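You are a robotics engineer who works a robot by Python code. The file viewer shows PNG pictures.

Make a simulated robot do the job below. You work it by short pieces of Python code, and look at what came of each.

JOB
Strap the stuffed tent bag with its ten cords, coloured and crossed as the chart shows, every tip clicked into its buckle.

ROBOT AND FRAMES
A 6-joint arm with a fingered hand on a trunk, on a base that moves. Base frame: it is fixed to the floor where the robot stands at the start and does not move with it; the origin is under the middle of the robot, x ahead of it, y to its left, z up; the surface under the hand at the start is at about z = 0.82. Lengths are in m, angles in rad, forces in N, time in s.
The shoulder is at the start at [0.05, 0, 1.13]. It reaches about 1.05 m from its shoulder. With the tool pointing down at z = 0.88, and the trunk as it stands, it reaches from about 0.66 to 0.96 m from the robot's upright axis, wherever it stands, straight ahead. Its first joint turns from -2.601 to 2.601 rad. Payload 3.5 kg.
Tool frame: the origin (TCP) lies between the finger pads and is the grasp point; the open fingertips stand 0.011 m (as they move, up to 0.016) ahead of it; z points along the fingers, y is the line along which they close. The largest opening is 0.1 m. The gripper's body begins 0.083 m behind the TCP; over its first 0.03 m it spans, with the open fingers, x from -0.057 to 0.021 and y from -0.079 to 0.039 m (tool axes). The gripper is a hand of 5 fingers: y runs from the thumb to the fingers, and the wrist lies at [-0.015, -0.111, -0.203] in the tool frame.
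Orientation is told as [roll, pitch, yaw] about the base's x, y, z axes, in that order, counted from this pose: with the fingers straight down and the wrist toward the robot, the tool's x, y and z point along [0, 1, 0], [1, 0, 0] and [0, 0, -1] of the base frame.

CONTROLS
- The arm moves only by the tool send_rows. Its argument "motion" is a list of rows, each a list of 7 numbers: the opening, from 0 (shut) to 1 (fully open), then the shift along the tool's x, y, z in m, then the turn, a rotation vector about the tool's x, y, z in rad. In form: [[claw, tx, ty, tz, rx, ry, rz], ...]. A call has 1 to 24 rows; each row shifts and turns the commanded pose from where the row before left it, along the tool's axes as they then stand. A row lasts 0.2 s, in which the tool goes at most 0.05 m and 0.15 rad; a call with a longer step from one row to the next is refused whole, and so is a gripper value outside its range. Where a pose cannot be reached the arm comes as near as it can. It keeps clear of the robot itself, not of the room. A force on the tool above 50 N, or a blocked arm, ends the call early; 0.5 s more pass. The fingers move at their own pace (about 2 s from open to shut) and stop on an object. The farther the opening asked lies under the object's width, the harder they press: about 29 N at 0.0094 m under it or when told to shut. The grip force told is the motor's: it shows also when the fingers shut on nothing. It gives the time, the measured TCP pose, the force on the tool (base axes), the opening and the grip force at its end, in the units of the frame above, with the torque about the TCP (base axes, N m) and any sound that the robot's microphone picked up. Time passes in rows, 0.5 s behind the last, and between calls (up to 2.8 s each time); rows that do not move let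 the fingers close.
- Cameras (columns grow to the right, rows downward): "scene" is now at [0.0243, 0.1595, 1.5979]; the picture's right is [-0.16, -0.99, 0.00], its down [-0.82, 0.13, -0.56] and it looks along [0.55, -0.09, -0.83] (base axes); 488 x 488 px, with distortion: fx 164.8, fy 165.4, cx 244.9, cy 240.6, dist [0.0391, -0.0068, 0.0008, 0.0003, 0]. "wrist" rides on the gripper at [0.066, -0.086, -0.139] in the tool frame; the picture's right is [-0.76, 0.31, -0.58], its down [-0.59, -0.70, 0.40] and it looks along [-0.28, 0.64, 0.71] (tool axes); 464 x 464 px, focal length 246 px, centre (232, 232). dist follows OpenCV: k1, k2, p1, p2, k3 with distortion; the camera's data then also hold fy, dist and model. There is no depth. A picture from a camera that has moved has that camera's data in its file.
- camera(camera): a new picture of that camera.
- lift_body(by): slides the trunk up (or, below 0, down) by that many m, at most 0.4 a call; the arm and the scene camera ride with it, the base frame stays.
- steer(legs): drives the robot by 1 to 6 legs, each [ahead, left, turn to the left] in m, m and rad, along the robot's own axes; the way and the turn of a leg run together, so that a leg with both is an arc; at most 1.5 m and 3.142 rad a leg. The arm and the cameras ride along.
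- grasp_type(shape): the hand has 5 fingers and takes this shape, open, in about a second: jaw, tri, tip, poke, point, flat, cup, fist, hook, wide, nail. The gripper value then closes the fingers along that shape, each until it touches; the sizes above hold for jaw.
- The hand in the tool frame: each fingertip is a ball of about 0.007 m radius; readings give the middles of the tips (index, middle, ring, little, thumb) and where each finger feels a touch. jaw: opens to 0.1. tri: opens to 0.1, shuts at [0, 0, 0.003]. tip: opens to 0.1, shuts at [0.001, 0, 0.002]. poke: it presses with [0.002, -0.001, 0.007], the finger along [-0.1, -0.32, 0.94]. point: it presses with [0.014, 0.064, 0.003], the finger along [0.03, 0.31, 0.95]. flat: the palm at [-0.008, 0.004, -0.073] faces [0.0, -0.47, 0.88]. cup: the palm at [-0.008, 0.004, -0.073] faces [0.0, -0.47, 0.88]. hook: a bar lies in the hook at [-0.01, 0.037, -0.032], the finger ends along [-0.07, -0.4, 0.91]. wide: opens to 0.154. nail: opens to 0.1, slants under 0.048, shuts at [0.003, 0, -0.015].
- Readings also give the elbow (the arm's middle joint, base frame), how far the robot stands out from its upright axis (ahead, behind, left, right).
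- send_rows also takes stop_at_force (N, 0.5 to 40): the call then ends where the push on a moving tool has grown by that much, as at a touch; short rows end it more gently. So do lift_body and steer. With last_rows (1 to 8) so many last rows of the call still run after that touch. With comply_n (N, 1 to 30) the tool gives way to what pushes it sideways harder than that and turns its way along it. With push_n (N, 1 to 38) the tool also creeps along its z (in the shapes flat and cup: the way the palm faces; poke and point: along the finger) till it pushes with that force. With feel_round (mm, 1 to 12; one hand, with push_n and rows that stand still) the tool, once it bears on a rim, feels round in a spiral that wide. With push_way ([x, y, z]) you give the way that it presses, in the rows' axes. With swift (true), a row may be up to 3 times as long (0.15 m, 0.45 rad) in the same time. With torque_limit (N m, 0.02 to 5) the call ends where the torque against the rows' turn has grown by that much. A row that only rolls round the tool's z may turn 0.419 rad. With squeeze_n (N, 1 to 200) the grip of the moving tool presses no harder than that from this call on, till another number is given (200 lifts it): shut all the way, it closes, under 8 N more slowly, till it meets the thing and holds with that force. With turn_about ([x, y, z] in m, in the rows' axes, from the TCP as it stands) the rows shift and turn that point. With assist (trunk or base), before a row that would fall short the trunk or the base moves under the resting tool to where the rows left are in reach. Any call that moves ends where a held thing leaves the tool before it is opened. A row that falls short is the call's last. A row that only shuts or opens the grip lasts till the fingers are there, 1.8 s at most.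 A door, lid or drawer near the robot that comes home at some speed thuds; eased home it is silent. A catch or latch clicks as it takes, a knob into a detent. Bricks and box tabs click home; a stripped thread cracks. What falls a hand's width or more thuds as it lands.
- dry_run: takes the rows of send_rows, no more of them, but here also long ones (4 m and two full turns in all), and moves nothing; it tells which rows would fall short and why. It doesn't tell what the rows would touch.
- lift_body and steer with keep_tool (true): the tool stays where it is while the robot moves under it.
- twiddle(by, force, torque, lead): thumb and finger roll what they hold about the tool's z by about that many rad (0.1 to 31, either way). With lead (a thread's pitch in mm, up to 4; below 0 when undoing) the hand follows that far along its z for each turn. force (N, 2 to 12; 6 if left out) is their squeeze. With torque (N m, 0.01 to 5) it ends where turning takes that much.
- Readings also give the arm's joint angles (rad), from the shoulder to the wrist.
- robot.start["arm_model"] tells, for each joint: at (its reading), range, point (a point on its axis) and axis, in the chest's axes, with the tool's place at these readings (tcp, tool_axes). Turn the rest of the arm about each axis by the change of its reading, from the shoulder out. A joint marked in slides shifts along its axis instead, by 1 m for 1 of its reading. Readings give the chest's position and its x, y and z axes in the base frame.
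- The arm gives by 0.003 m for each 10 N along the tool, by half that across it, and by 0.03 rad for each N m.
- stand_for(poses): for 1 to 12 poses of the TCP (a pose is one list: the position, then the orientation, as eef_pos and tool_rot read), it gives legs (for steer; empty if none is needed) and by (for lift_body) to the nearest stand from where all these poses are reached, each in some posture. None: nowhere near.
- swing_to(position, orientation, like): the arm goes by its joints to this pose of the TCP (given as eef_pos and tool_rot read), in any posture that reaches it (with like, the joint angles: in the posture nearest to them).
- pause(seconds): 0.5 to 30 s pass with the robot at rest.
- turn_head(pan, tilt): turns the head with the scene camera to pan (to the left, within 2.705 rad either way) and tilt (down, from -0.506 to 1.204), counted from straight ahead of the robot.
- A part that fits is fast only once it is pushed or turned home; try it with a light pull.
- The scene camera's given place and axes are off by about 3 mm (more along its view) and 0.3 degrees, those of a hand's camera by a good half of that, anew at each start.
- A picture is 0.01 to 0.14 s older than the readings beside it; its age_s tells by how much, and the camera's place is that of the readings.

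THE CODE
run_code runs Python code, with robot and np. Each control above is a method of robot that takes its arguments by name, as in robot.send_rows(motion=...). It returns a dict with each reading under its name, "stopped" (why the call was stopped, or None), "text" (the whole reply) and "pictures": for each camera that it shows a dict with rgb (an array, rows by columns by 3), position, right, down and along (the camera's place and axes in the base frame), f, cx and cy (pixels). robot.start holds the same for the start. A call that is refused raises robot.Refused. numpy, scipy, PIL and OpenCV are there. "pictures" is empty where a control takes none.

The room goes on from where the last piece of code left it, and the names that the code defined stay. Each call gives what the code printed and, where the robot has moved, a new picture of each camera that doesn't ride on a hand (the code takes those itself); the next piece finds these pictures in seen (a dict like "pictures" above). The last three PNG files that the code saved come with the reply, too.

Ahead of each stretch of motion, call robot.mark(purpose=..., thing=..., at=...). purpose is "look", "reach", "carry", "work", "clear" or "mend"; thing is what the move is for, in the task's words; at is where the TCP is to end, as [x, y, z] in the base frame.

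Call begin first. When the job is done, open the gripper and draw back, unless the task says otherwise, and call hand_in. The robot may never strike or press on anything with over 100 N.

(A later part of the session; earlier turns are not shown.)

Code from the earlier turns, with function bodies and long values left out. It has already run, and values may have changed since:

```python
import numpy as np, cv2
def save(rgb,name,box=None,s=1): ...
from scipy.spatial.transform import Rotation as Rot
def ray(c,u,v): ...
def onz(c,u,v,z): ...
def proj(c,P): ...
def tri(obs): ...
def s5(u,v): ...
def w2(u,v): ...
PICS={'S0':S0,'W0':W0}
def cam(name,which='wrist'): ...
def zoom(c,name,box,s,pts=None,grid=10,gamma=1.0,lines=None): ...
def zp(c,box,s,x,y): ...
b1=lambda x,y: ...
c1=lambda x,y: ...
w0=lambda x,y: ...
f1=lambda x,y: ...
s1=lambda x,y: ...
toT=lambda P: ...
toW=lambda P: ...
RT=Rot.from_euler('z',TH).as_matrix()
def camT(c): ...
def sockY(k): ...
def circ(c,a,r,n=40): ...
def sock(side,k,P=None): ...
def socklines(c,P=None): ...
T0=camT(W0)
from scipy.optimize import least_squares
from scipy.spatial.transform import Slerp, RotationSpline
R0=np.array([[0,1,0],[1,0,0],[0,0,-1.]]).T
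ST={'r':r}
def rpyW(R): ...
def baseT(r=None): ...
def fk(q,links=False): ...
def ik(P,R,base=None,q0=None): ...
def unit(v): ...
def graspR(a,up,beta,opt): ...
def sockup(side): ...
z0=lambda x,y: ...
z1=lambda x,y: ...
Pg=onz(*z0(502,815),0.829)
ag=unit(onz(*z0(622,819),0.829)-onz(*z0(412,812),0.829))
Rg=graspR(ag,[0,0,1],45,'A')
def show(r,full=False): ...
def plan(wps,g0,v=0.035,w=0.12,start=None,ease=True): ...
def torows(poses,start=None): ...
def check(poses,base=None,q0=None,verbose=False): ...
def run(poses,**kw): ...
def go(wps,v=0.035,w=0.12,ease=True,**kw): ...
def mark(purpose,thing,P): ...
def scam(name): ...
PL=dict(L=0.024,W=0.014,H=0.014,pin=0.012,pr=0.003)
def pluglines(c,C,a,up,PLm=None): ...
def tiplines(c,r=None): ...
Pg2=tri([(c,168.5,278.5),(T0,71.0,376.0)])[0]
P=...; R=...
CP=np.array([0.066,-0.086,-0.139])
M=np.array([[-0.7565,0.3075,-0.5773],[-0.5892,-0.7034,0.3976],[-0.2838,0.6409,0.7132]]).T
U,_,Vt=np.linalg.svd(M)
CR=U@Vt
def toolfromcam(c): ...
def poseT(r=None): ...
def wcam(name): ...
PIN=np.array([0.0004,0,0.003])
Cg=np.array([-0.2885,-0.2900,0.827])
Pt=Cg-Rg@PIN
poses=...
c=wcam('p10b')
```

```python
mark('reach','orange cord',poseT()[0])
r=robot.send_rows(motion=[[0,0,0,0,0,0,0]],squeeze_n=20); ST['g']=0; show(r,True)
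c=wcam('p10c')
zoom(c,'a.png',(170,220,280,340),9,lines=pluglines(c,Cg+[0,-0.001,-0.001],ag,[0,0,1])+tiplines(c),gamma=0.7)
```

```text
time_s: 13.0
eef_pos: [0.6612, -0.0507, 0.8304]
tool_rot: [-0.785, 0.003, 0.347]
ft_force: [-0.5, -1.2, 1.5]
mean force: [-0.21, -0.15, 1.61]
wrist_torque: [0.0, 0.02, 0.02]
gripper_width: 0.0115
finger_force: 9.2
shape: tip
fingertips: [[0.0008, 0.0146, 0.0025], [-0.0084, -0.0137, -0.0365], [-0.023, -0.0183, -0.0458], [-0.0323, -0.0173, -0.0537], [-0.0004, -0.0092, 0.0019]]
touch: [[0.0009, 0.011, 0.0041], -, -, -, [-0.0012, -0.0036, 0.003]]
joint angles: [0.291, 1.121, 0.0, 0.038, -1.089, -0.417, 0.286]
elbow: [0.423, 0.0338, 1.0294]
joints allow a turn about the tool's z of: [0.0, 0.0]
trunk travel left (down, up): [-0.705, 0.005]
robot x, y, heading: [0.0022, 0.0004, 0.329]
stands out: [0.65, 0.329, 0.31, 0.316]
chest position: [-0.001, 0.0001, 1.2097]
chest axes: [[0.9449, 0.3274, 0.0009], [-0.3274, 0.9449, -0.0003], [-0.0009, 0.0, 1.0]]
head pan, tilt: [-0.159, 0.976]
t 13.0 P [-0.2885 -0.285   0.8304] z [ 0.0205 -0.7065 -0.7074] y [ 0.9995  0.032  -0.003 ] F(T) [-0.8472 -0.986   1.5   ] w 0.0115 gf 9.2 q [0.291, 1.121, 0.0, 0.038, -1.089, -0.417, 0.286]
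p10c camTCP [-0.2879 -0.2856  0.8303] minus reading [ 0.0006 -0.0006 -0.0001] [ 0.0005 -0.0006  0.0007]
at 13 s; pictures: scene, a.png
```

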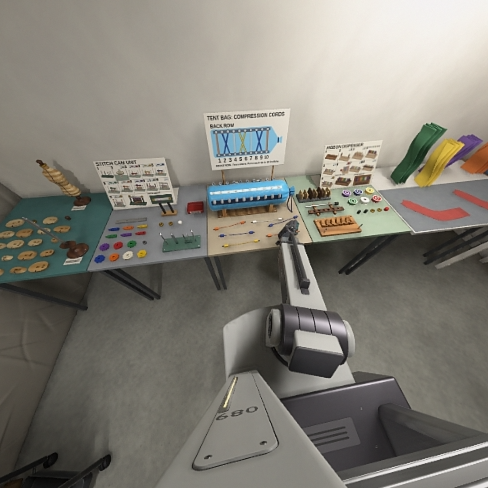

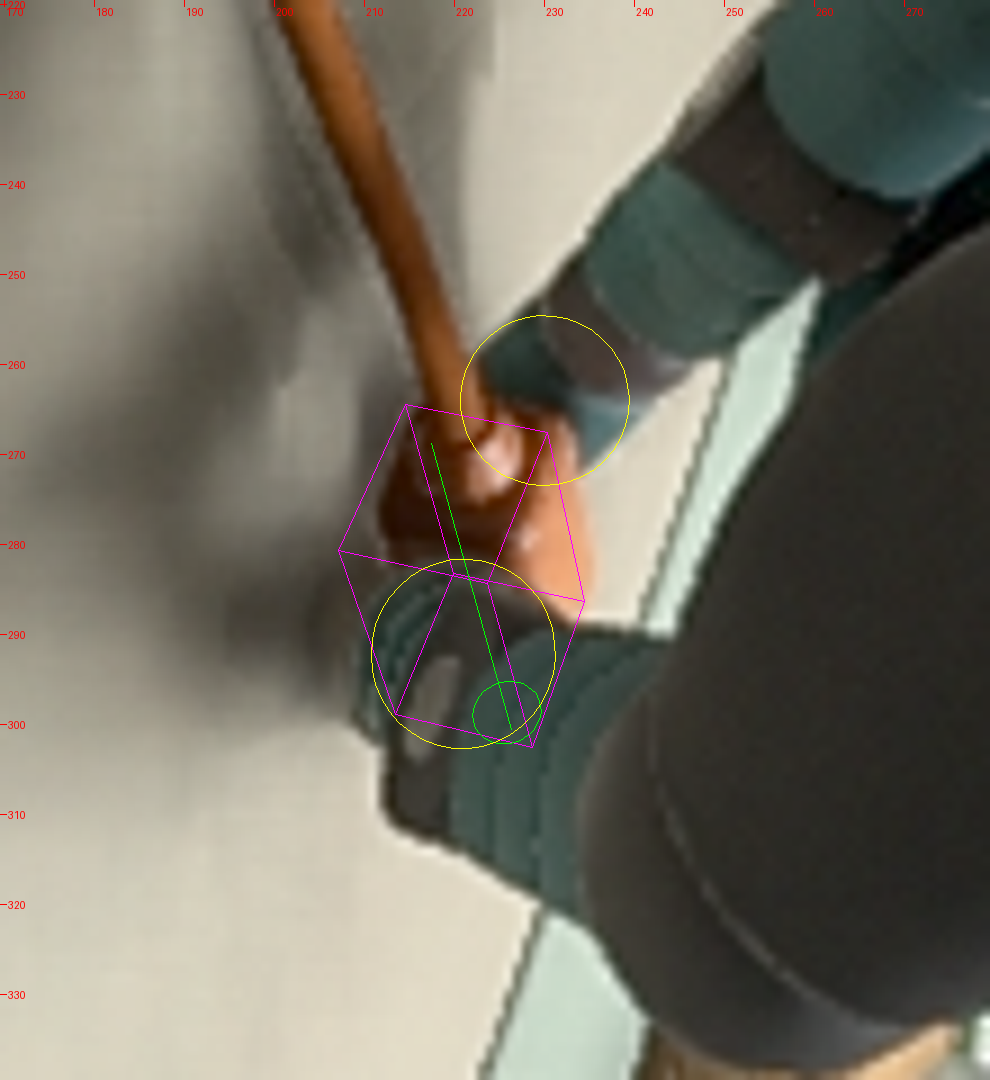

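```python
mB,dB=sock('B',10); RiB=graspR(dB,sockup('B'),45,'A')
P0,Rc=poseT()
def mix(Ra,Rb,t): return Slerp([0,1],Rot.from_matrix([Ra,Rb]))(t).as_matrix()
wps=[(P0+[0.0,0.008,0.04],Rc,0),([-0.26,-0.21,0.97],mix(Rc,RiB,0.45),0),([-0.19,-0.13,1.12],RiB,0)]
poses=plan(wps,0,v=0.025,w=0.11); Q,bad=check(poses,verbose=True)
if not bad:
    mark('carry','orange cord',wps[-1][0])
    show(run(poses),True)
    c=wcam('p10d'); s=scam('s10d')
    zoom(c,'a.png',(0,0,464,464),2.4,grid=20)
    zoom(s,'b.png',(200,130,330,260),8)
```

```text
[[ 0.2819  1.1433  0.      0.0279 -1.0485 -0.43    0.2454]
 [ 0.2714  1.1851  0.      0.0174 -0.9807 -0.4603  0.1749]
 [ 0.2907  1.2355  0.      0.0077 -0.7035 -0.4509 -0.144 ]
 [ 0.3103  1.2862  0.      0.003  -0.4088 -0.4819 -0.4794]
 [ 0.3263  1.3344  0.      0.0031 -0.1737 -0.5505 -0.7491]
 [ 0.3389  1.3797  0.      0.0074 -0.0023 -0.6422 -0.9498]
 [ 0.3487  1.4225  0.      0.0152  0.1214 -0.7469 -1.0982]
 [ 0.3564  1.463   0.      0.0262  0.2131 -0.8587 -1.2107]
 [ 0.3626  1.5021  0.      0.0397  0.2838 -0.9748 -1.2986]
 [ 0.3674  1.5398  0.      0.0557  0.3405 -1.0933 -1.3692]
 [ 0.3693  1.574   0.      0.0743  0.3876 -1.2102 -1.4263]
 [ 0.3682  1.6044  0.      0.0952  0.4283 -1.3243 -1.4734]
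 [ 0.3642  1.6311  0.      0.1181  0.4648 -1.4351 -1.513 ]
 [ 0.3576  1.6542  0.      0.1425  0.4988 -1.5423 -1.5467]
 [ 0.3485  1.6742  0.      0.1683  0.5313 -1.6461 -1.5756]
 [ 0.3372  1.6912  0.      0.1949  0.563  -1.7465 -1.6006]
 [ 0.3239  1.7057  0.      0.2223  0.5946 -1.8438 -1.6221]
 [ 0.312   1.7157  0.      0.2445  0.6202 -1.9196 -1.6371]
 [ 0.3049  1.7208  0.      0.2571  0.6349 -1.9615 -1.6446]]
rows 19 bad [] slide 0.003 0.257 J6 -1.96 -0.43 J5 -1.05 0.63 J7 -1.64 0.25
  >> touch: [[0.0013, 0.0099, 0.0027], -, -, -, [-0.0011, -0.0041, 0.0021]]
  >> out of reach, approached as far as the arm can: row 15 (row 15: the arm would meet the robot's body; short by 0.005 m and 0.035 rad)
  >> joints allow a turn about the tool's z of: [3.491, 0.0]
t 17.1 P [-0.2243 -0.1628  1.056 ] z [ 0.0146 -0.1383 -0.9903] y [ 0.3165  0.9401 -0.1267] F(T) [0.0598 0.5064 0.6   ] w 0.0179 gf 8.8 q [0.358, 1.667, 0.0, 0.164, 0.52, -1.616, -1.567]
time_s: 17.1
eef_pos: [0.6844, 0.0854, 1.056]
tool_rot: [-0.058, 0.127, 1.561]
ft_force: [-0.1, 0.5, 0.6]
wrist_torque: [0.02, -0.02, 0.02]
gripper_width: 0.0179
finger_force: 8.8
shape: tip
fingertips: [[0.0018, 0.0137, 0.0024], [-0.0083, -0.0157, -0.0487], [-0.0227, -0.0185, -0.0546], [-0.0318, -0.017, -0.0629], [-0.001, -0.01, 0.0022]]
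touch: [[0.0013, 0.0099, 0.0027], -, -, -, [-0.0011, -0.0041, 0.0021]]
joint angles: [0.358, 1.667, 0.0, 0.164, 0.52, -1.616, -1.567]
elbow: [0.5869, 0.0008, 1.2621]
out of reach, approached as far as the arm can: row 15 (row 15: the arm would meet the robot's body; short by 0.005 m and 0.035 rad)
joints allow a turn about the tool's z of: [3.491, 0.0]
trunk travel left (down, up): [-0.705, 0.005]
robot x, y, heading: [0.0022, 0.0004, 0.329]
stands out: [0.74, 0.329, 0.31, 0.316]
chest position: [-0.0006, 0.0001, 1.2097]
chest axes: [[0.9449, 0.3274, 0.0005], [-0.3274, 0.9449, -0.0002], [-0.0006, 0.0, 1.0]]
head pan, tilt: [-0.159, 0.976]
t 17.1 P [-0.2243 -0.1628  1.056 ] z [ 0.0146 -0.1383 -0.9903] y [ 0.3165  0.9401 -0.1267] F(T) [0.0598 0.5064 0.6   ] w 0.0179 gf 8.8 q [0.358, 1.667, 0.0, 0.164, 0.52, -1.616, -1.567]
p10d camTCP [-0.2241 -0.1616  1.0555] minus reading [ 0.0002  0.0012 -0.0005] [ 0.003   0.0005 -0.0019]
at 18 s; pictures: scene, a.png, b.png
```

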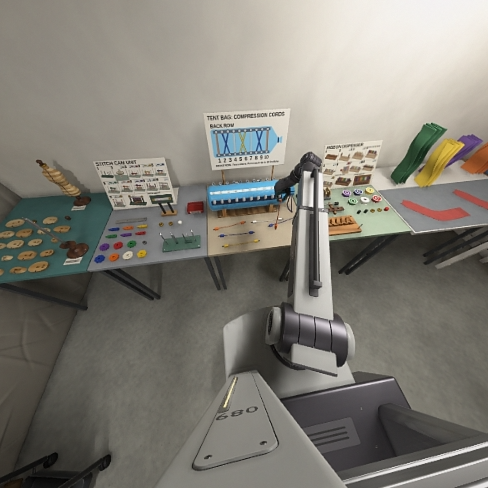

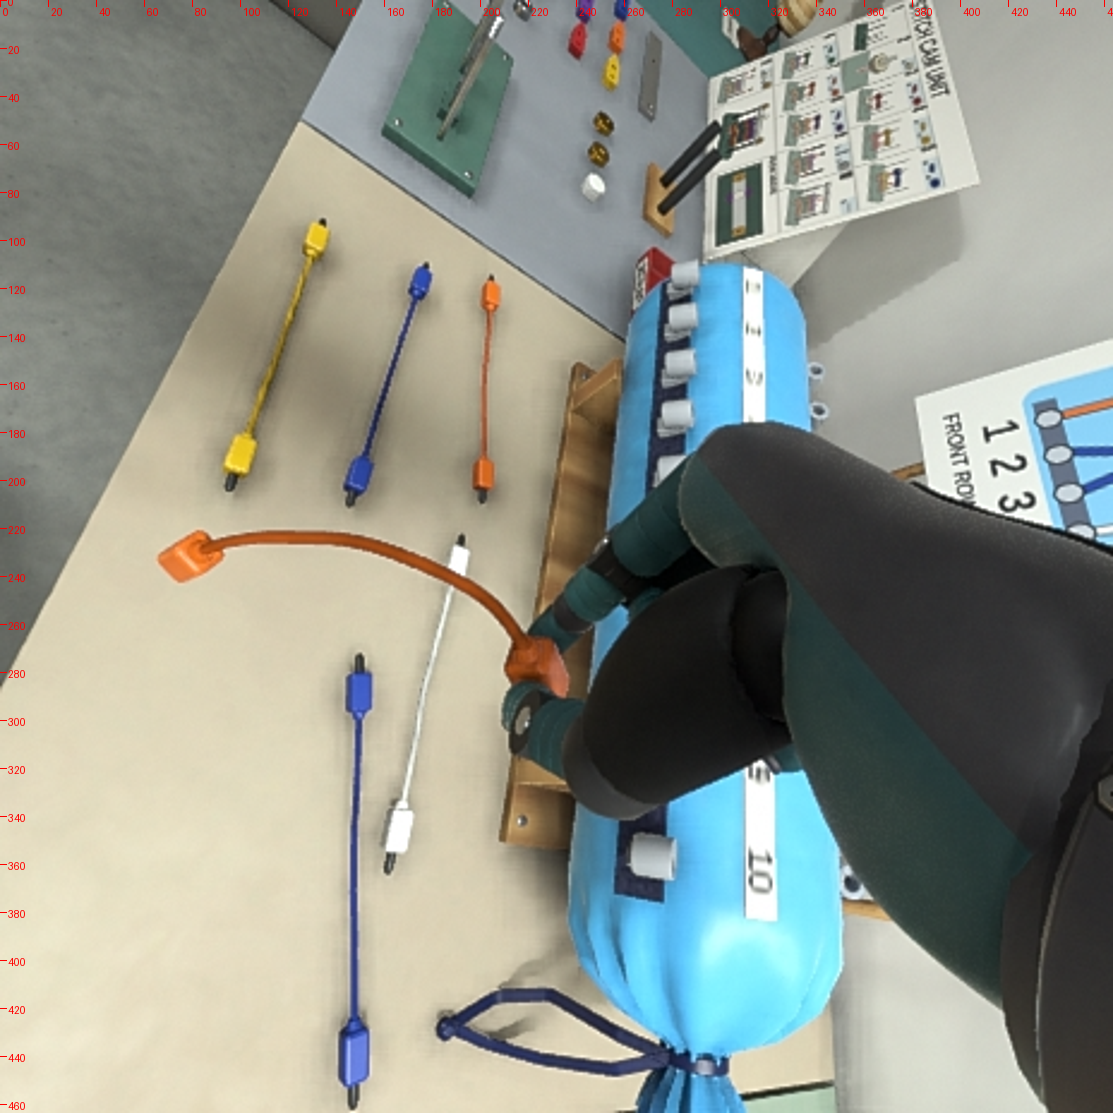

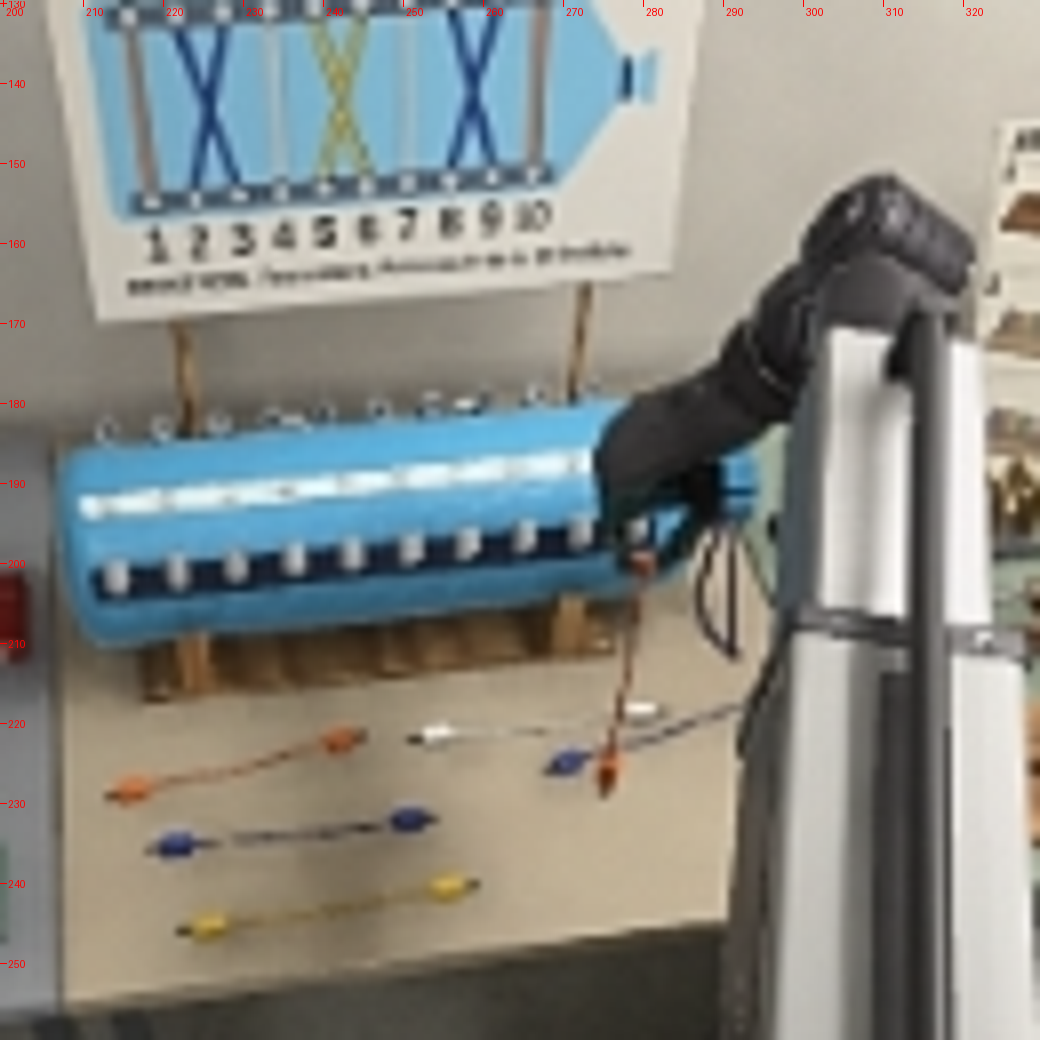

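```python
c=PICS['p10d'];s=PICS['s10d']
print('free tip',tri([(c,79,231.5),(s,275.5,226.3)]))
P,R=c['tool']
def inhand(c,Ct,beta,opt='A',yaw=0):
    P,R=c['tool']; b=np.radians(beta); sg=-1 if opt=='A' else 1
    a=np.array([sg*np.sin(b),np.sin(np.radians(yaw)),np.cos(b)]); up=np.array([sg*np.cos(b),0,-np.sin(b)])
    return P+R@np.array(Ct),R@unit(a),R@up
cc=PICS['p10c']; Pc,Rc_=cc['tool']; Ct0=Rc_.T@(np.array([-0.2885,-0.2915,0.826])-Pc); print(Ct0)
Ct0[1]=0.003
zoom(c,'a.png',(180,230,260,310),13,lines=pluglines(c,*inhand(c,Ct0,45)),gamma=0.6)
zoom(cc,'b.png',(180,230,260,310),13,lines=pluglines(cc,*inhand(cc,Ct0,45)),gamma=0.6)
def dry(poses):
    r=robot.dry_run(motion=torows(poses)); return r['text']
print(dry([(np.array([-0.19,-0.13,1.12]),RiB,0)]))
```

```text
free tip (array([-0.3199, -0.1273,  0.9493]), [0.00044410974032812914, 0.0004441097403280611])
[-0.0011 -0.0007  0.0071]
would fall short: row 1 (row 1: the arm would meet the robot's body; short by 0.08 m and 0.384 rad; no clear posture reaches the last pose from here; it does with the tool turned by [0.087, -0.244, 0.0] rad about the base axes; with assist the robot looks for a place from which the rows are in reach)
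fingertips at the last pose, as now bent (base frame): [[0.702, 0.14, 1.118], [0.726, 0.117, 1.168], [0.742, 0.119, 1.172], [0.751, 0.124, 1.179], [0.712, 0.118, 1.119]]
at 18 s; pictures: scene, a.png, b.png
```

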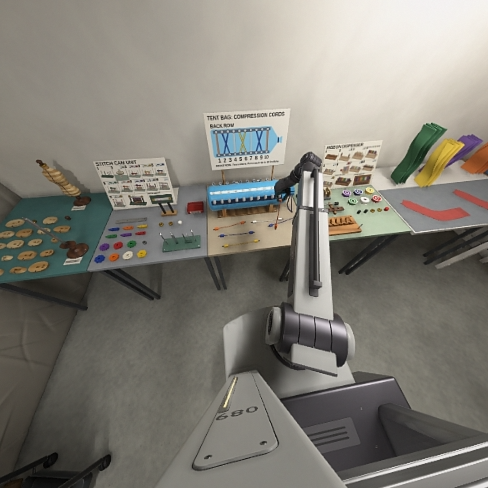

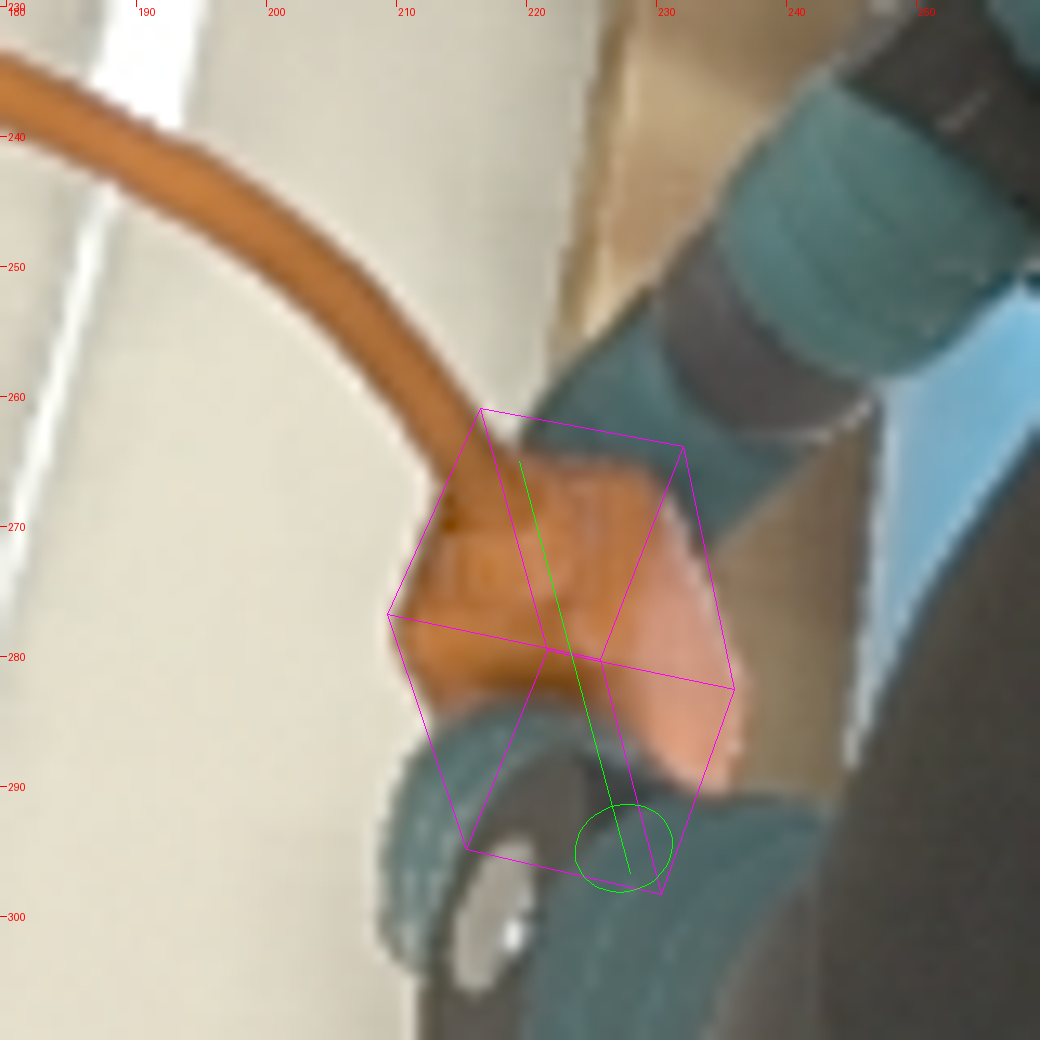

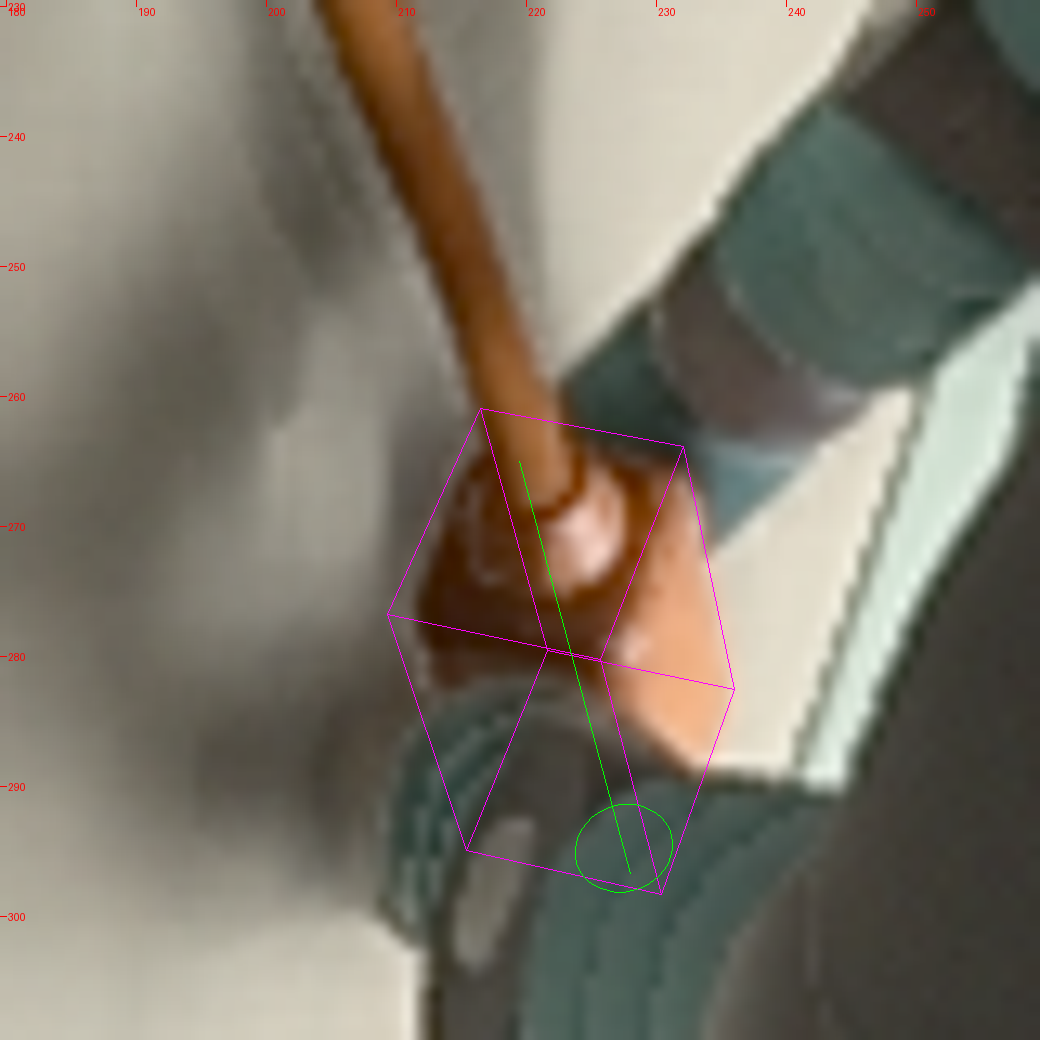

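```python
import re
def fkT(q,base=None):
    bx,by,bh,bz=base or baseT(); Rb=Rot.from_euler('z',bh).as_matrix(); p_,R_=fk(q); return Rb@p_+[bx,by,bz],Rb@R_
qc=np.array(ST['r']['joint angles']); print(fkT(qc)[0],poseT()[0])
for j7 in(-2.6,-2.2,-1.9,-1.6,-1.3,-1.0,-0.7,-0.3,0.3,1.0,1.6):
    qs=[]
    qa=qc.copy(); qa[5]=-1.3; qs.append(qa.copy())
    for t in np.linspace(0,1,7)[1:]:
        qb=qa.copy(); qb[6]=qc[6]+(j7-qc[6])*t; qs.append(qb)
    j6s=np.arange(-1.35,-2.0,-0.04)
    for j6 in j6s:
        qb=qb.copy(); qb[5]=j6; qs.append(qb)
    t=dry([fkT(q)+(0,) for q in qs]).split('\n')[0]
    m=re.search(r'row (\d+)',t)
    print(j7, (qs[int(m.group(1))-1][5].round(2) if m else None), t[:110])
```

```text
[-0.2212 -0.1671  1.0555] [-0.2241 -0.1616  1.0555]
-2.6 None every row is in reach
-2.2 None every row is in reach
-1.9 -1.91 would fall short: row 22, 23, 24 (row 22: the arm would meet the robot's body; short by 0.007 m and 0.035 rad;
-1.6 -1.67 would fall short: row 16, 17, 18, 19, 20, 21, 22, 23, 24 (row 16: the arm would meet the robot's body; short b
-1.3 -1.55 would fall short: row 13, 14, 15, 16, 17, 18, 19, 20, 21, 22, 23, 24 (row 13: the arm would meet the robot's b
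-1.0 -1.71 would fall short: row 17, 18, 19, 20, 21, 22, 23, 24 (row 17: the arm would meet the robot's body; short by 0.
-0.7 None every row is in reach
-0.3 None every row is in reach
0.3 None every row is in reach
1.0 None every row is in reach
1.6 None every row is in reach
at 18 s; pictures: scene
```

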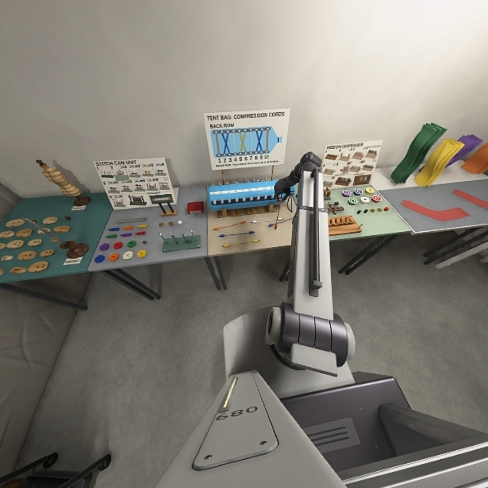

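```python
from scipy.spatial import ConvexHull
def j6ok(q,m=0.0): return abs(q[5])<=min(2.0,1.5+1.3*(q[6]+1.27)**2)-m
_ik=ik
def ik(P,R,base=None,q0=None):
    q,ok=_ik(P,R,base,q0); return q,bool(ok and j6ok(q))
def colmask(rgb,col):
    f=rgb.astype(float)+1; r_,g,b=f[...,0],f[...,1],f[...,2]
    sg=lambda x,w:1/(1+np.exp(-np.clip(x/w,-30,30)))
    if col=='orange': return sg((r_-g)/(r_+12)-0.27,0.04)
    if col=='yellow': return sg((np.minimum(r_,g*1.15)-b)/(r_+12)-0.48,0.05)*sg(g/r_-0.62,0.03)
    if col=='blue': return sg((b-g)/(b+10)-0.34,0.035)
    if col=='white': return sg(0.10-(f.max(-1)-f.min(-1))/f.max(-1),0.015)*sg(f.max(-1)-80,10)
def segd(U,a,b):
    d=b-a; t=np.clip(((U-a)@d)/max(d@d,1e-9),0,1); return np.linalg.norm(U-a-t[:,None]*d,axis=1)
PL.update(L=0.024,W=0.014,H=0.012,rr=0.0015,nr=0.0035,nl=0.004,cr=0.0018)
def pj(c,P):
    P=np.atleast_2d(P)-c['position']; z=P@c['along']
    return np.stack([c['cx']+c['f']*(P@c['right'])/z,c['cy']+c['f']*(P@c['down'])/z],1),z
def plugsd(c,U,C,a,up,PLm=None):
    m=PLm or PL; a=unit(a);up=unit(up-a*np.dot(up,a));s=np.cross(up,a);rr=m['rr']
    V=np.array([C+a*i*(m['L']/2-rr)+s*j*(m['W']/2-rr)+up*k*(m['H']/2-rr) for i in(-1,1) for j in(-1,1) for k in(-1,1)])
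    uv,z=pj(c,V); h=ConvexHull(uv); hv=uv[h.vertices]; k=c['f']/z.mean()
    ins=(U@h.equations[:,:2].T+h.equations[:,2]).max(1)
    d=np.min([segd(U,hv[i],hv[(i+1)%len(hv)]) for i in range(len(hv))],0)
    body=np.where(ins<0,-d,d)-rr*k
    e,_=pj(c,[C-a*(m['L']/2-0.002),C-a*(m['L']/2+m['nl']-m['nr']),C-a*(m['L']/2+0.016),C+a*m['L']/2,C+a*(m['L']/2+m['pin']-m['pr'])])
    return body,segd(U,e[0],e[1])-m['nr']*k,segd(U,e[1],e[2])-m['cr']*k,segd(U,e[3],e[4])-m['pr']*k
def fitplug(c,col,posef,x0,sig,ignore=None,mask=None,PLf=None,verbose=True):
    """posef(x)->(C,a,up); Gaussian prior sig about x0"""
    x0=np.array(x0,float);sig=np.array(sig,float);x=x0.copy()
    A=colmask(c['rgb'],col) if mask is None else mask
    for it,soft in enumerate((2.0,1.0,0.5,0.5)):
        C,a,up=posef(x); uv,z=pj(c,C); rad=int(0.03*c['f']/z[0]*1.2)
        uu,vv=np.meshgrid(np.arange(max(0,int(uv[0,0])-rad),min(464,int(uv[0,0])+rad)),np.arange(max(0,int(uv[0,1])-rad),min(464,int(uv[0,1])+rad)))
        U=np.stack([uu.ravel(),vv.ravel()],1).astype(float)
        b,n,cd,pn=plugsd(c,U,C,a,up,PLf(x) if PLf else None)
        keep=(np.minimum(b,n)<3+2*soft)&~((pn<1.0)&(b>-2.5)&(np.dot(a,C-c['position'])>0))&~((pn<1.5)&(np.dot(a,C-c['position'])<=0))
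        if ignore is not None: keep&=~ignore[vv.ravel(),uu.ravel()]
        U=U[keep]; obs=A[vv.ravel()[keep],uu.ravel()[keep]]
        def f(y):
            xx=x0+y*sig; b,n,cd,pn=plugsd(c,U,*posef(xx),PLf(xx) if PLf else None); d=np.minimum(np.minimum(b,n),cd)
            return np.r_[(1/(1+np.exp(np.clip(d/(0.6*soft),-30,30)))-obs)/0.5,y]
        s=least_squares(f,(x-x0)/sig,diff_step=None,loss='soft_l1'); x=x0+s.x*sig
    cov=np.linalg.inv(s.jac.T@s.jac)
    if verbose: print('fit',x,'+-',np.sqrt(np.diag(cov))*sig,'cost',round(s.cost,1))
    return x
def outline(c,C,a,up,PLm=None):
    uv,z=pj(c,C); rad=0.035*c['f']/z[0]*1.2; g=np.arange(-rad,rad,0.25); uu,vv=np.meshgrid(uv[0,0]+g,uv[0,1]+g)
    b,n,cd,pn=plugsd(c,np.stack([uu.ravel(),vv.ravel()],1),C,a,up,PLm); L=[]
    for d,colr in((np.minimum(np.minimum(b,n),cd),(255,0,255)),(pn,(0,255,0))):
        for k in cv2.findContours((d.reshape(uu.shape)<0).astype(np.uint8),cv2.RETR_EXTERNAL,cv2.CHAIN_APPROX_SIMPLE)[0]:
            k=np.r_[k[:,0],k[:1,0]]; L.append((np.stack([uv[0,0]+g[k[:,0]],uv[0,1]+g[k[:,1]]],1),colr))
    return L
def zplug(c,name,C,a,up,half=40,s=12,gamma=0.7,extra=[]):
    uv,_=pj(c,C);u,v=np.round(uv[0]).astype(int)
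    return zoom(c,name,(u-half,v-half,u+half,v+half),s,lines=outline(c,C,a,up)+extra,gamma=gamma)
tablepose=lambda x:(np.array([x[0],x[1],0.826]),np.array([np.cos(x[2]),np.sin(x[2]),0]),np.array([0,0,1.]))
for nm in('p10a2','p10b'):
    c=PICS[nm]
    x=fitplug(c,'orange',tablepose,[-0.289,-0.291,-1.545,0.024,0.014,0.012],[0.005,0.005,0.1,0.002,0.002,0.002],PLf=lambda x:dict(PL,L=x[3],W=x[4],H=x[5]))
    x=fitplug(c,'orange',tablepose,[-0.289,-0.291,-1.545],[0.005,0.005,0.1])
x=fitplug(T0,'orange',tablepose,[-0.287,-0.29,-1.545],[0.005,0.005,0.1])
def thumbmask(c):
    f=c['rgb'].astype(float); dark=((f[...,0]<=f[...,1]*1.18+2)&(f.max(-1)<135)&(f[...,2]<f[...,1]*1.35+4))
    P,R=c['tool']; th=np.array(c['r']['fingertips'][4])
    uv,_=pj(c,P+R@th); m=np.zeros(dark.shape,np.uint8); u,v=uv[0]
    cv2.fillPoly(m,[np.array([[u-18,v-11],[u+6,v-13],[u+14,v-6],[u+40,v-6],[u+40,v+40],[u-18,v+40]],np.int32)],1)
    return cv2.dilate((dark&(m>0)).astype(np.uint8),np.ones((3,3),np.uint8))>0
def handpose(c,opt):
    P,R=c['tool']; sg=-1 if opt=='A' else 1
    def f(x):
        b=x[3]; a=np.array([sg*np.sin(b),0,np.cos(b)]); up=np.array([sg*np.cos(b),0,-np.sin(b)])
        Q=Rot.from_rotvec(up*x[4]+a*x[5]).as_matrix()
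        return P+R@x[:3],R@Q@a,R@Q@up
    return f
ims=[]
for nm in('p10c','p10d'):
    c=PICS[nm]; f=handpose(c,'A')
    x=fitplug(c,'orange',f,[-0.001,0.003,0.007,0.8,0,0],[0.004,0.0003,0.004,0.3,0.06,0.1],ignore=thumbmask(c)); print(np.degrees(x[3:]))
    zplug(c,'a.png' if nm=='p10c' else 'b.png',*f(x))
c=PICS['p10b']; zplug(c,'c.png',*tablepose(fitplug(c,'orange',tablepose,[-0.289,-0.291,-1.545],[0.005,0.005,0.1])))
```

```text
fit [-0.289  -0.292  -1.5459  0.0225  0.0122  0.0126] +- [0.0001 0.0002 0.0118 0.0005 0.0002 0.0003] cost 13.1
fit [-0.2888 -0.2924 -1.4841] +- [0.0001 0.0002 0.0099] cost 44.2
fit [-0.2856 -0.2935 -1.5392  0.0232  0.0124  0.0124] +- [0.0001 0.0003 0.0146 0.0006 0.0003 0.0002] cost 15.7
fit [-0.2853 -0.2938 -1.5014] +- [0.0001 0.0003 0.011 ] cost 33.9
fit [-0.2873 -0.2887 -1.547 ] +- [0.0002 0.0003 0.0161] cost 60.0
fit [-0.001   0.003   0.0068  0.7541  0.0242 -0.0151] +- [0.0003 0.0003 0.0005 0.0151 0.0286 0.0315] cost 22.5
[43.204   1.3866 -0.8659]
fit [-0.0027  0.003   0.0085  0.9407  0.0207 -0.0248] +- [0.0003 0.0003 0.0005 0.0195 0.0235 0.0386] cost 14.3
[53.8988  1.1861 -1.422 ]
fit [-0.2853 -0.2938 -1.5014] +- [0.0001 0.0003 0.011 ] cost 33.9
at 18 s; pictures: a.png, b.png, c.png
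```

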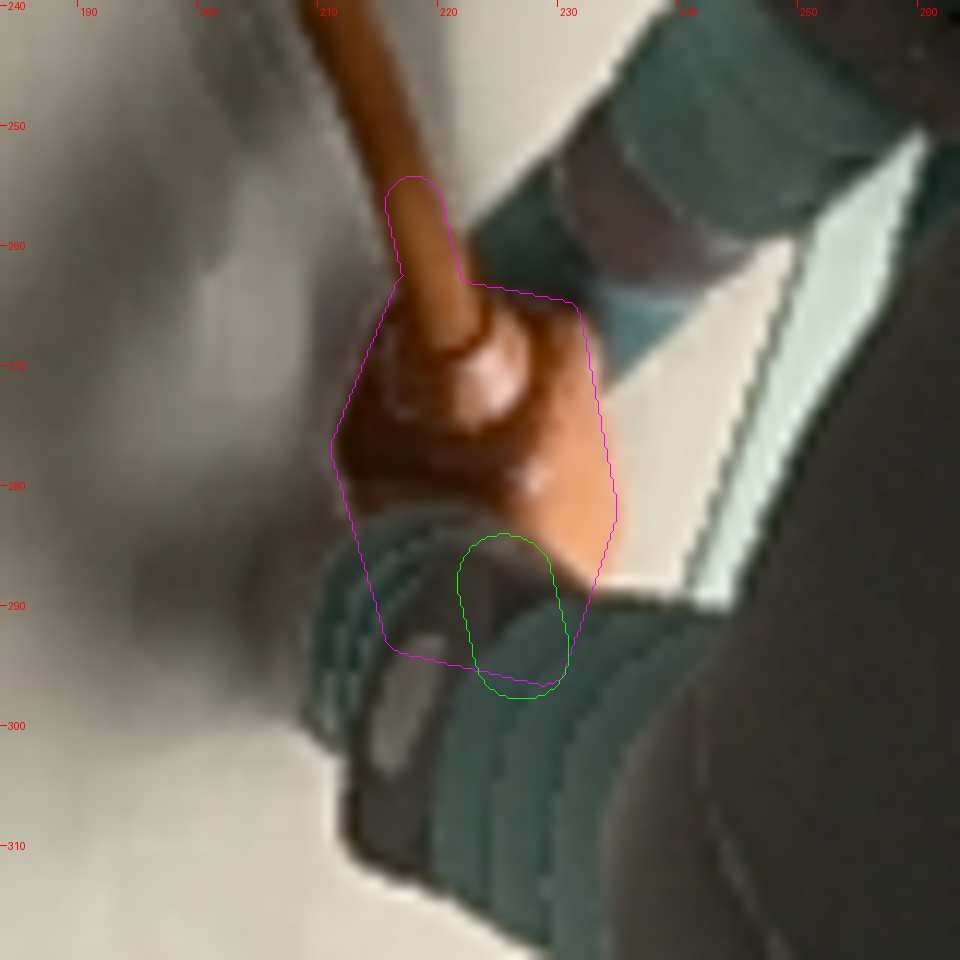

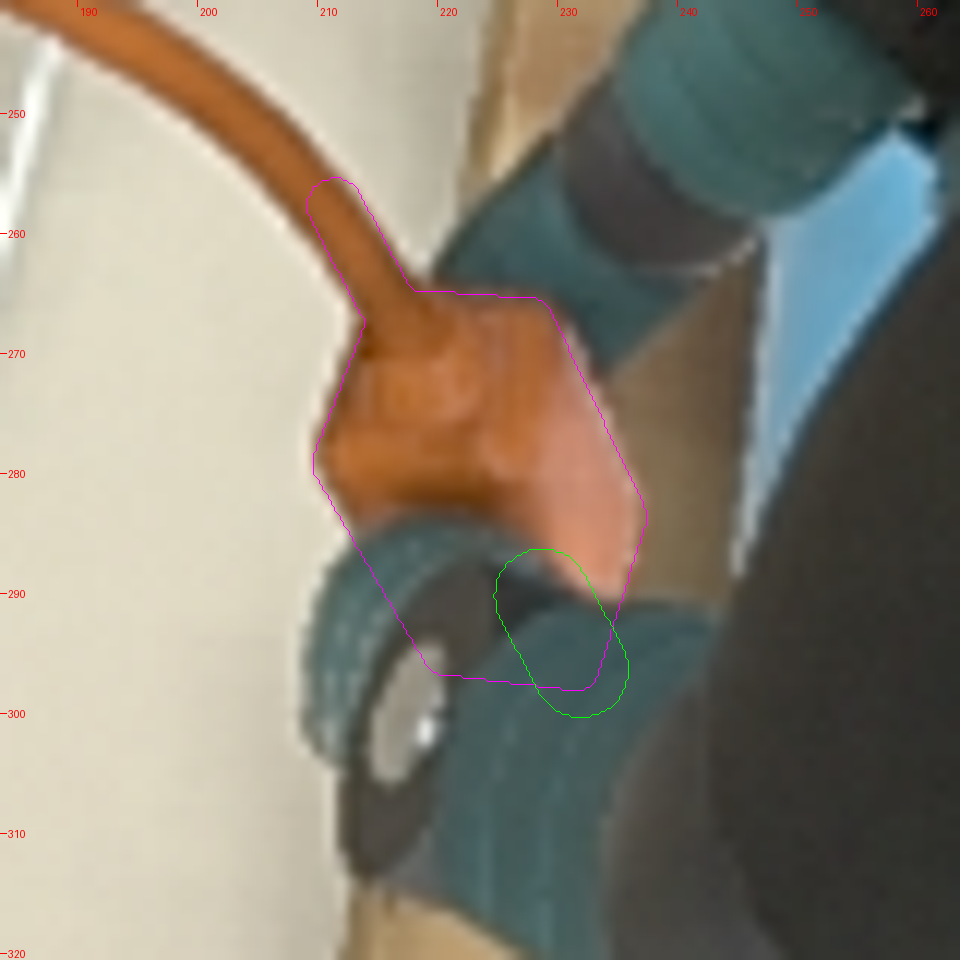

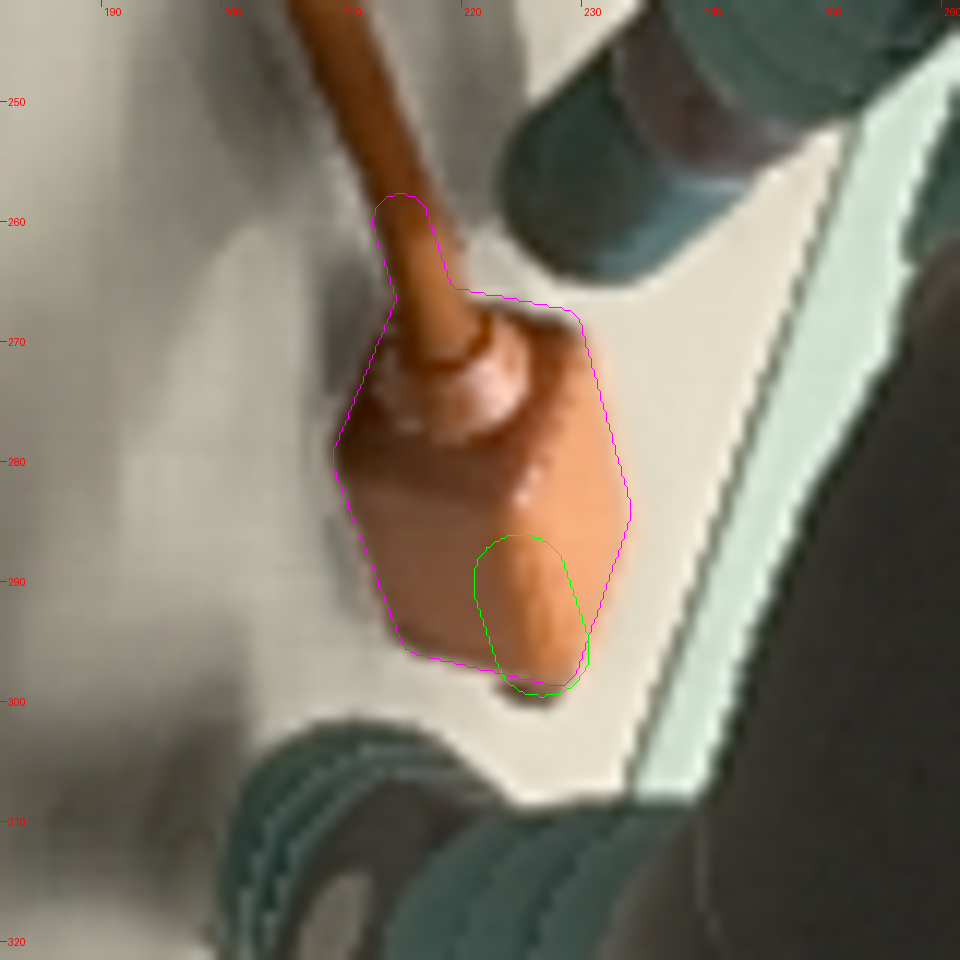

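```python
PL.update(L=0.0235,W=0.0128,H=0.0128,cr=0.002)
tablepose=lambda x:(np.array([x[0],x[1],0.8264]),np.array([np.cos(x[2]),np.sin(x[2]),0]),np.array([0,0,1.]))
c=PICS['p10d']; f=handpose(c,'A')
XH=fitplug(c,'orange',f,[-0.001,0.003,0.007,0.8,0,0],[0.004,0.0003,0.004,0.3,0.06,0.1],ignore=thumbmask(c)); print(np.degrees(XH[3:]))
def rolled(side,phi):
    m,d=sock(side,1); return Rot.from_rotvec(d*np.radians(phi)).as_matrix()@sockup(side)
for beta in(45,55,62):
  for phi in(0,-10,-20):
    Ri=graspR(dB,rolled('B',phi),beta,'A'); Pi=mB-dB*0.018
    wr=Pi+Ri@[-0.015,-0.111,-0.203]
    res=[]
    for by in(-0.2,-0.3,-0.4,-0.5):
        q,ok=ik(Pi,Ri,base=(-0.70,by,0,1.21)); res.append((by,ok,q[[3,5,6]].round(2).tolist()))
    print(beta,phi,wr.round(3),res)
```

```text
fit [-0.0023  0.0031  0.0079  0.9338  0.0376 -0.071 ] +- [0.0003 0.0003 0.0005 0.0197 0.0255 0.0412] cost 13.7
[53.503   2.1531 -4.0658]
45 0 [ 0.107 -0.318  1.18 ] [(-0.2, False, [0.29, -1.73, -1.65]), (-0.3, False, [0.28, -1.65, -1.54]), (-0.4, False, [0.28, -1.57, -1.43]), (-0.5, True, [0.3, -1.49, -1.33])]
45 -10 [ 0.12  -0.29   1.191] [(-0.2, False, [0.29, -1.78, -1.73]), (-0.3, False, [0.29, -1.72, -1.61]), (-0.4, False, [0.3, -1.65, -1.5]), (-0.5, False, [0.32, -1.59, -1.39])]
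45 -20 [ 0.129 -0.259  1.198] [(-0.2, True, [0.3, -1.82, -1.82]), (-0.3, False, [0.3, -1.77, -1.69]), (-0.4, False, [0.31, -1.72, -1.58]), (-0.5, False, [0.34, -1.67, -1.47])]
55 0 [ 0.141 -0.318  1.17 ] [(-0.2, False, [0.32, -1.86, -1.54]), (-0.3, False, [0.31, -1.78, -1.44]), (-0.4, False, [0.32, -1.7, -1.34]), (-0.5, False, [0.33, -1.63, -1.24])]
55 -10 [ 0.154 -0.286  1.181] [(-0.2, False, [0.33, -1.9, -1.62]), (-0.3, False, [0.32, -1.84, -1.51]), (-0.4, False, [0.33, -1.78, -1.4]), (-0.5, False, [0.35, -1.72, -1.3])]
55 -20 [ 0.163 -0.251  1.187] [(-0.2, False, [0.33, -1.94, -1.71]), (-0.3, False, [0.33, -1.9, -1.59]), (-0.4, False, [0.35, -1.85, -1.47]), (-0.5, False, [0.37, -1.8, -1.37])]
62 0 [ 0.163 -0.318  1.16 ] [(-0.2, False, [0.34, -1.94, -1.47]), (-0.3, False, [0.33, -1.87, -1.37]), (-0.4, False, [0.34, -1.79, -1.27]), (-0.5, False, [0.35, -1.71, -1.18])]
62 -10 [ 0.176 -0.284  1.17 ] [(-0.2, False, [0.35, -1.99, -1.55]), (-0.3, False, [0.35, -1.93, -1.44]), (-0.4, False, [0.35, -1.87, -1.33]), (-0.5, False, [0.37, -1.8, -1.23])]
62 -20 [ 0.185 -0.248  1.176] [(-0.2, False, [0.36, -2.02, -1.64]), (-0.3, False, [0.36, -1.98, -1.52]), (-0.4, False, [0.37, -1.93, -1.4]), (-0.5, False, [0.39, -1.88, -1.29])]
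at 18 s; pictures: none, as the robot has not moved
```

```python
mB,dB=sock('B',1)
for beta in(48,55,62):
  for phi in(10,20,30):
    Ri=graspR(dB,rolled('B',phi),beta,'A'); Pi=mB-dB*0.018
    wr=Pi+Ri@[-0.015,-0.111,-0.203]
    res=[]
    for by in(0.07,-0.03,-0.13,-0.23):
        q,ok=ik(Pi,Ri,base=(-0.70,by,0,1.21)); res.append((by,ok,q[[3,5,6]].round(2).tolist()))
    print(beta,phi,wr.round(3),res)
print()
mF,dF=sock('F',1)
for beta in(45,55,62):
    Ri=graspR(dF,rolled('F',0),beta,'A'); Pi=mF-dF*0.018
    wr=Pi+Ri@[-0.015,-0.111,-0.203]
    print(beta,wr.round(3),[(bx,by,ik(Pi,Ri,base=(bx,by,0,1.21),q0=[0,1.5,0,.2,-.6,-1.2,1.3])) for bx,by in((-0.9,-0.03),(-0.75,0.1))])
```

```text
48 10 [0.1   0.07  1.165] [(0.07, False, [0.27, -1.58, -1.4]), (-0.03, True, [0.28, -1.48, -1.31]), (-0.13, True, [0.3, -1.4, -1.21]), (-0.23, True, [0.33, -1.31, -1.12])]
48 20 [0.08  0.048 1.149] [(0.07, True, [0.25, -1.49, -1.35]), (-0.03, True, [0.26, -1.38, -1.26]), (-0.13, True, [0.27, -1.28, -1.18]), (-0.23, True, [0.3, -1.19, -1.09])]
48 30 [0.057 0.03  1.131] [(0.07, True, [0.23, -1.39, -1.31]), (-0.03, True, [0.23, -1.28, -1.23]), (-0.13, True, [0.25, -1.16, -1.15]), (-0.23, True, [0.28, -1.06, -1.06])]
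55 10 [0.124 0.067 1.157] [(0.07, False, [0.29, -1.67, -1.34]), (-0.03, False, [0.3, -1.58, -1.25]), (-0.13, True, [0.32, -1.49, -1.16]), (-0.23, False, [0.35, -1.41, -1.07])]
55 20 [0.103 0.043 1.141] [(0.07, False, [0.28, -1.58, -1.29]), (-0.03, True, [0.28, -1.48, -1.21]), (-0.13, True, [0.29, -1.38, -1.13]), (-0.23, True, [0.32, -1.28, -1.05])]
55 30 [0.079 0.023 1.122] [(0.07, True, [0.25, -1.49, -1.25]), (-0.03, True, [0.26, -1.37, -1.18]), (-0.13, True, [0.27, -1.26, -1.11]), (-0.23, True, [0.3, -1.15, -1.03])]
62 10 [0.146 0.065 1.146] [(0.07, False, [0.32, -1.76, -1.27]), (-0.03, False, [0.32, -1.67, -1.18]), (-0.13, False, [0.34, -1.58, -1.1]), (-0.23, False, [0.37, -1.49, -1.02])]
62 20 [0.125 0.039 1.13 ] [(0.07, False, [0.3, -1.67, -1.22]), (-0.03, False, [0.3, -1.57, -1.15]), (-0.13, True, [0.32, -1.47, -1.08]), (-0.23, False, [0.34, -1.37, -1.0])]
62 30 [0.1   0.018 1.11 ] [(0.07, False, [0.28, -1.58, -1.19]), (-0.03, True, [0.28, -1.46, -1.13]), (-0.13, True, [0.29, -1.35, -1.06]), (-0.23, True, [0.32, -1.24, -1.0])]

45 [-0.107  0.318  1.18 ] [(-0.9, -0.03, (array([-0.4389,  1.5346,  0.    ,  0.3408, -0.6339, -1.7099,  2.017 ]), False)), (-0.75, 0.1, (array([-0.3535,  1.5237,  0.    ,  0.1523, -0.6443, -1.6502,  1.9545]), True))]
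55 [-0.141  0.318  1.17 ] [(-0.9, -0.03, (array([-0.4573,  1.5206,  0.    ,  0.3106, -0.6992, -1.5884,  2.14  ]), True)), (-0.75, 0.1, (array([-0.3731,  1.5047,  0.    ,  0.1211, -0.7033, -1.522 ,  2.0861]), True))]
62 [-0.163  0.318  1.16 ] [(-0.9, -0.03, (array([-0.4702,  1.5058,  0.    ,  0.2911, -0.7553, -1.5063,  2.2344]), True)), (-0.75, 0.1, (array([-0.3873,  1.4845,  0.    ,  0.101 , -0.757 , -1.4341,  2.1887]), True))]
at 18 s; pictures: none, as the robot has not moved
```

```python
Ri=graspR(dB,rolled('B',20),54,'A')
Rcar=Rot.from_euler('y',-0.33).as_matrix()@Ri
print(Rcar[:,2])
b=baseT(); Bt=(-0.70,-0.10); dx,dy=Bt[0]-b[0],Bt[1]-b[1]
Pcar=np.array([0.055,0.07,1.185])
wps=[(Pcar-[dx,dy,0],Rcar,0)]
poses=plan(wps,0,v=0.03); Q,bad=check(poses); print(dry(poses))
p2=plan([([0.055,0.08,1.12],mix(Rcar,Ri,0.3),0),(mB-dB*0.045,Ri,0),(mB-dB*0.015,Ri,0)],0,start=(Pcar,Rcar)); Q2,bad2=check(p2,base=Bt+(b[2],b[3]),q0=Q[-1])
def steerT(X,Y,h=None,**kw):
    b=baseT(); d=Rot.from_euler('z',-b[2]).as_matrix()@[X-b[0],Y-b[1],0]
    r=robot.steer(legs=[[float(d[0]),float(d[1]),0.0 if h is None else float(h-b[2])]],**kw); show(r); print('base',baseT()); return r
def touch():
    for l in ST['r']['text'].split('\n'):
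        if l.startswith('touch'): 
            return eval(l[6:].replace('-,','None,').replace('-]','None]'))
def ymid():
    t=touch()
    if t and t[0] and t[4]: return (t[0][1]+t[4][1])/2
    f=ST['r']['fingertips']; return (f[0][1]+f[4][1])/2+0.001
def fithand(c,col,opt,x0,name='b.png',mask=None,ign=True,sig=(0.003,0.0003,0.003,0.25,0.05,0.08),extra=[]):
    f=handpose(c,opt); x0=np.array(x0,float); x0[1]=ymid(); x0[4:]=0
    x=fitplug(c,col,f,x0,sig,ignore=thumbmask(c) if ign else None,mask=mask); print('angles',np.degrees(x[3:]))
    if name: zplug(c,name,*f(x),extra=extra)
    return x
if not bad and not bad2:
    mark('carry','orange cord',Pcar)
    run(poses,squeeze_n=200)
    steerT(*Bt)
    c=wcam('p1e'); s=scam('s1e')
    zoom(c,'a.png',(0,0,464,464),2.4,grid=20,lines=socklines(c))
    XH=fithand(c,'orange','A',XH)
    zoom(s,'c.png',(160,120,330,290),6)
```

```text
[ 0.0774  0.2767 -0.9578]
rows 13 bad [0, 1, 2, 3, 4, 5, 6, 7, 8, 9, 10, 11, 12] slide 0.16 0.216 J6 -1.62 -1.51 J5 0.54 0.9 J7 -1.55 -1.3
would fall short: row 1, 2, 3, 4, 5, 6, 7, 8, 9, 10, 11, 12, 13 (row 1: the arm would meet the robot's body; short by 0.011 m and 0.017 rad; another posture of the arm reaches the last pose; with assist the robot looks for a place from which the rows are in reach)
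fingertips at the last pose, as now bent (base frame): [[0.665, 0.41, 1.186], [0.679, 0.368, 1.227], [0.694, 0.365, 1.233], [0.703, 0.366, 1.241], [0.67, 0.387, 1.18]]
rows 9 bad [0, 1] slide 0.217 0.287 J6 -1.51 -1.39 J5 0.9 0.91 J7 -1.3 -1.14
at 18 s; pictures: scene
```

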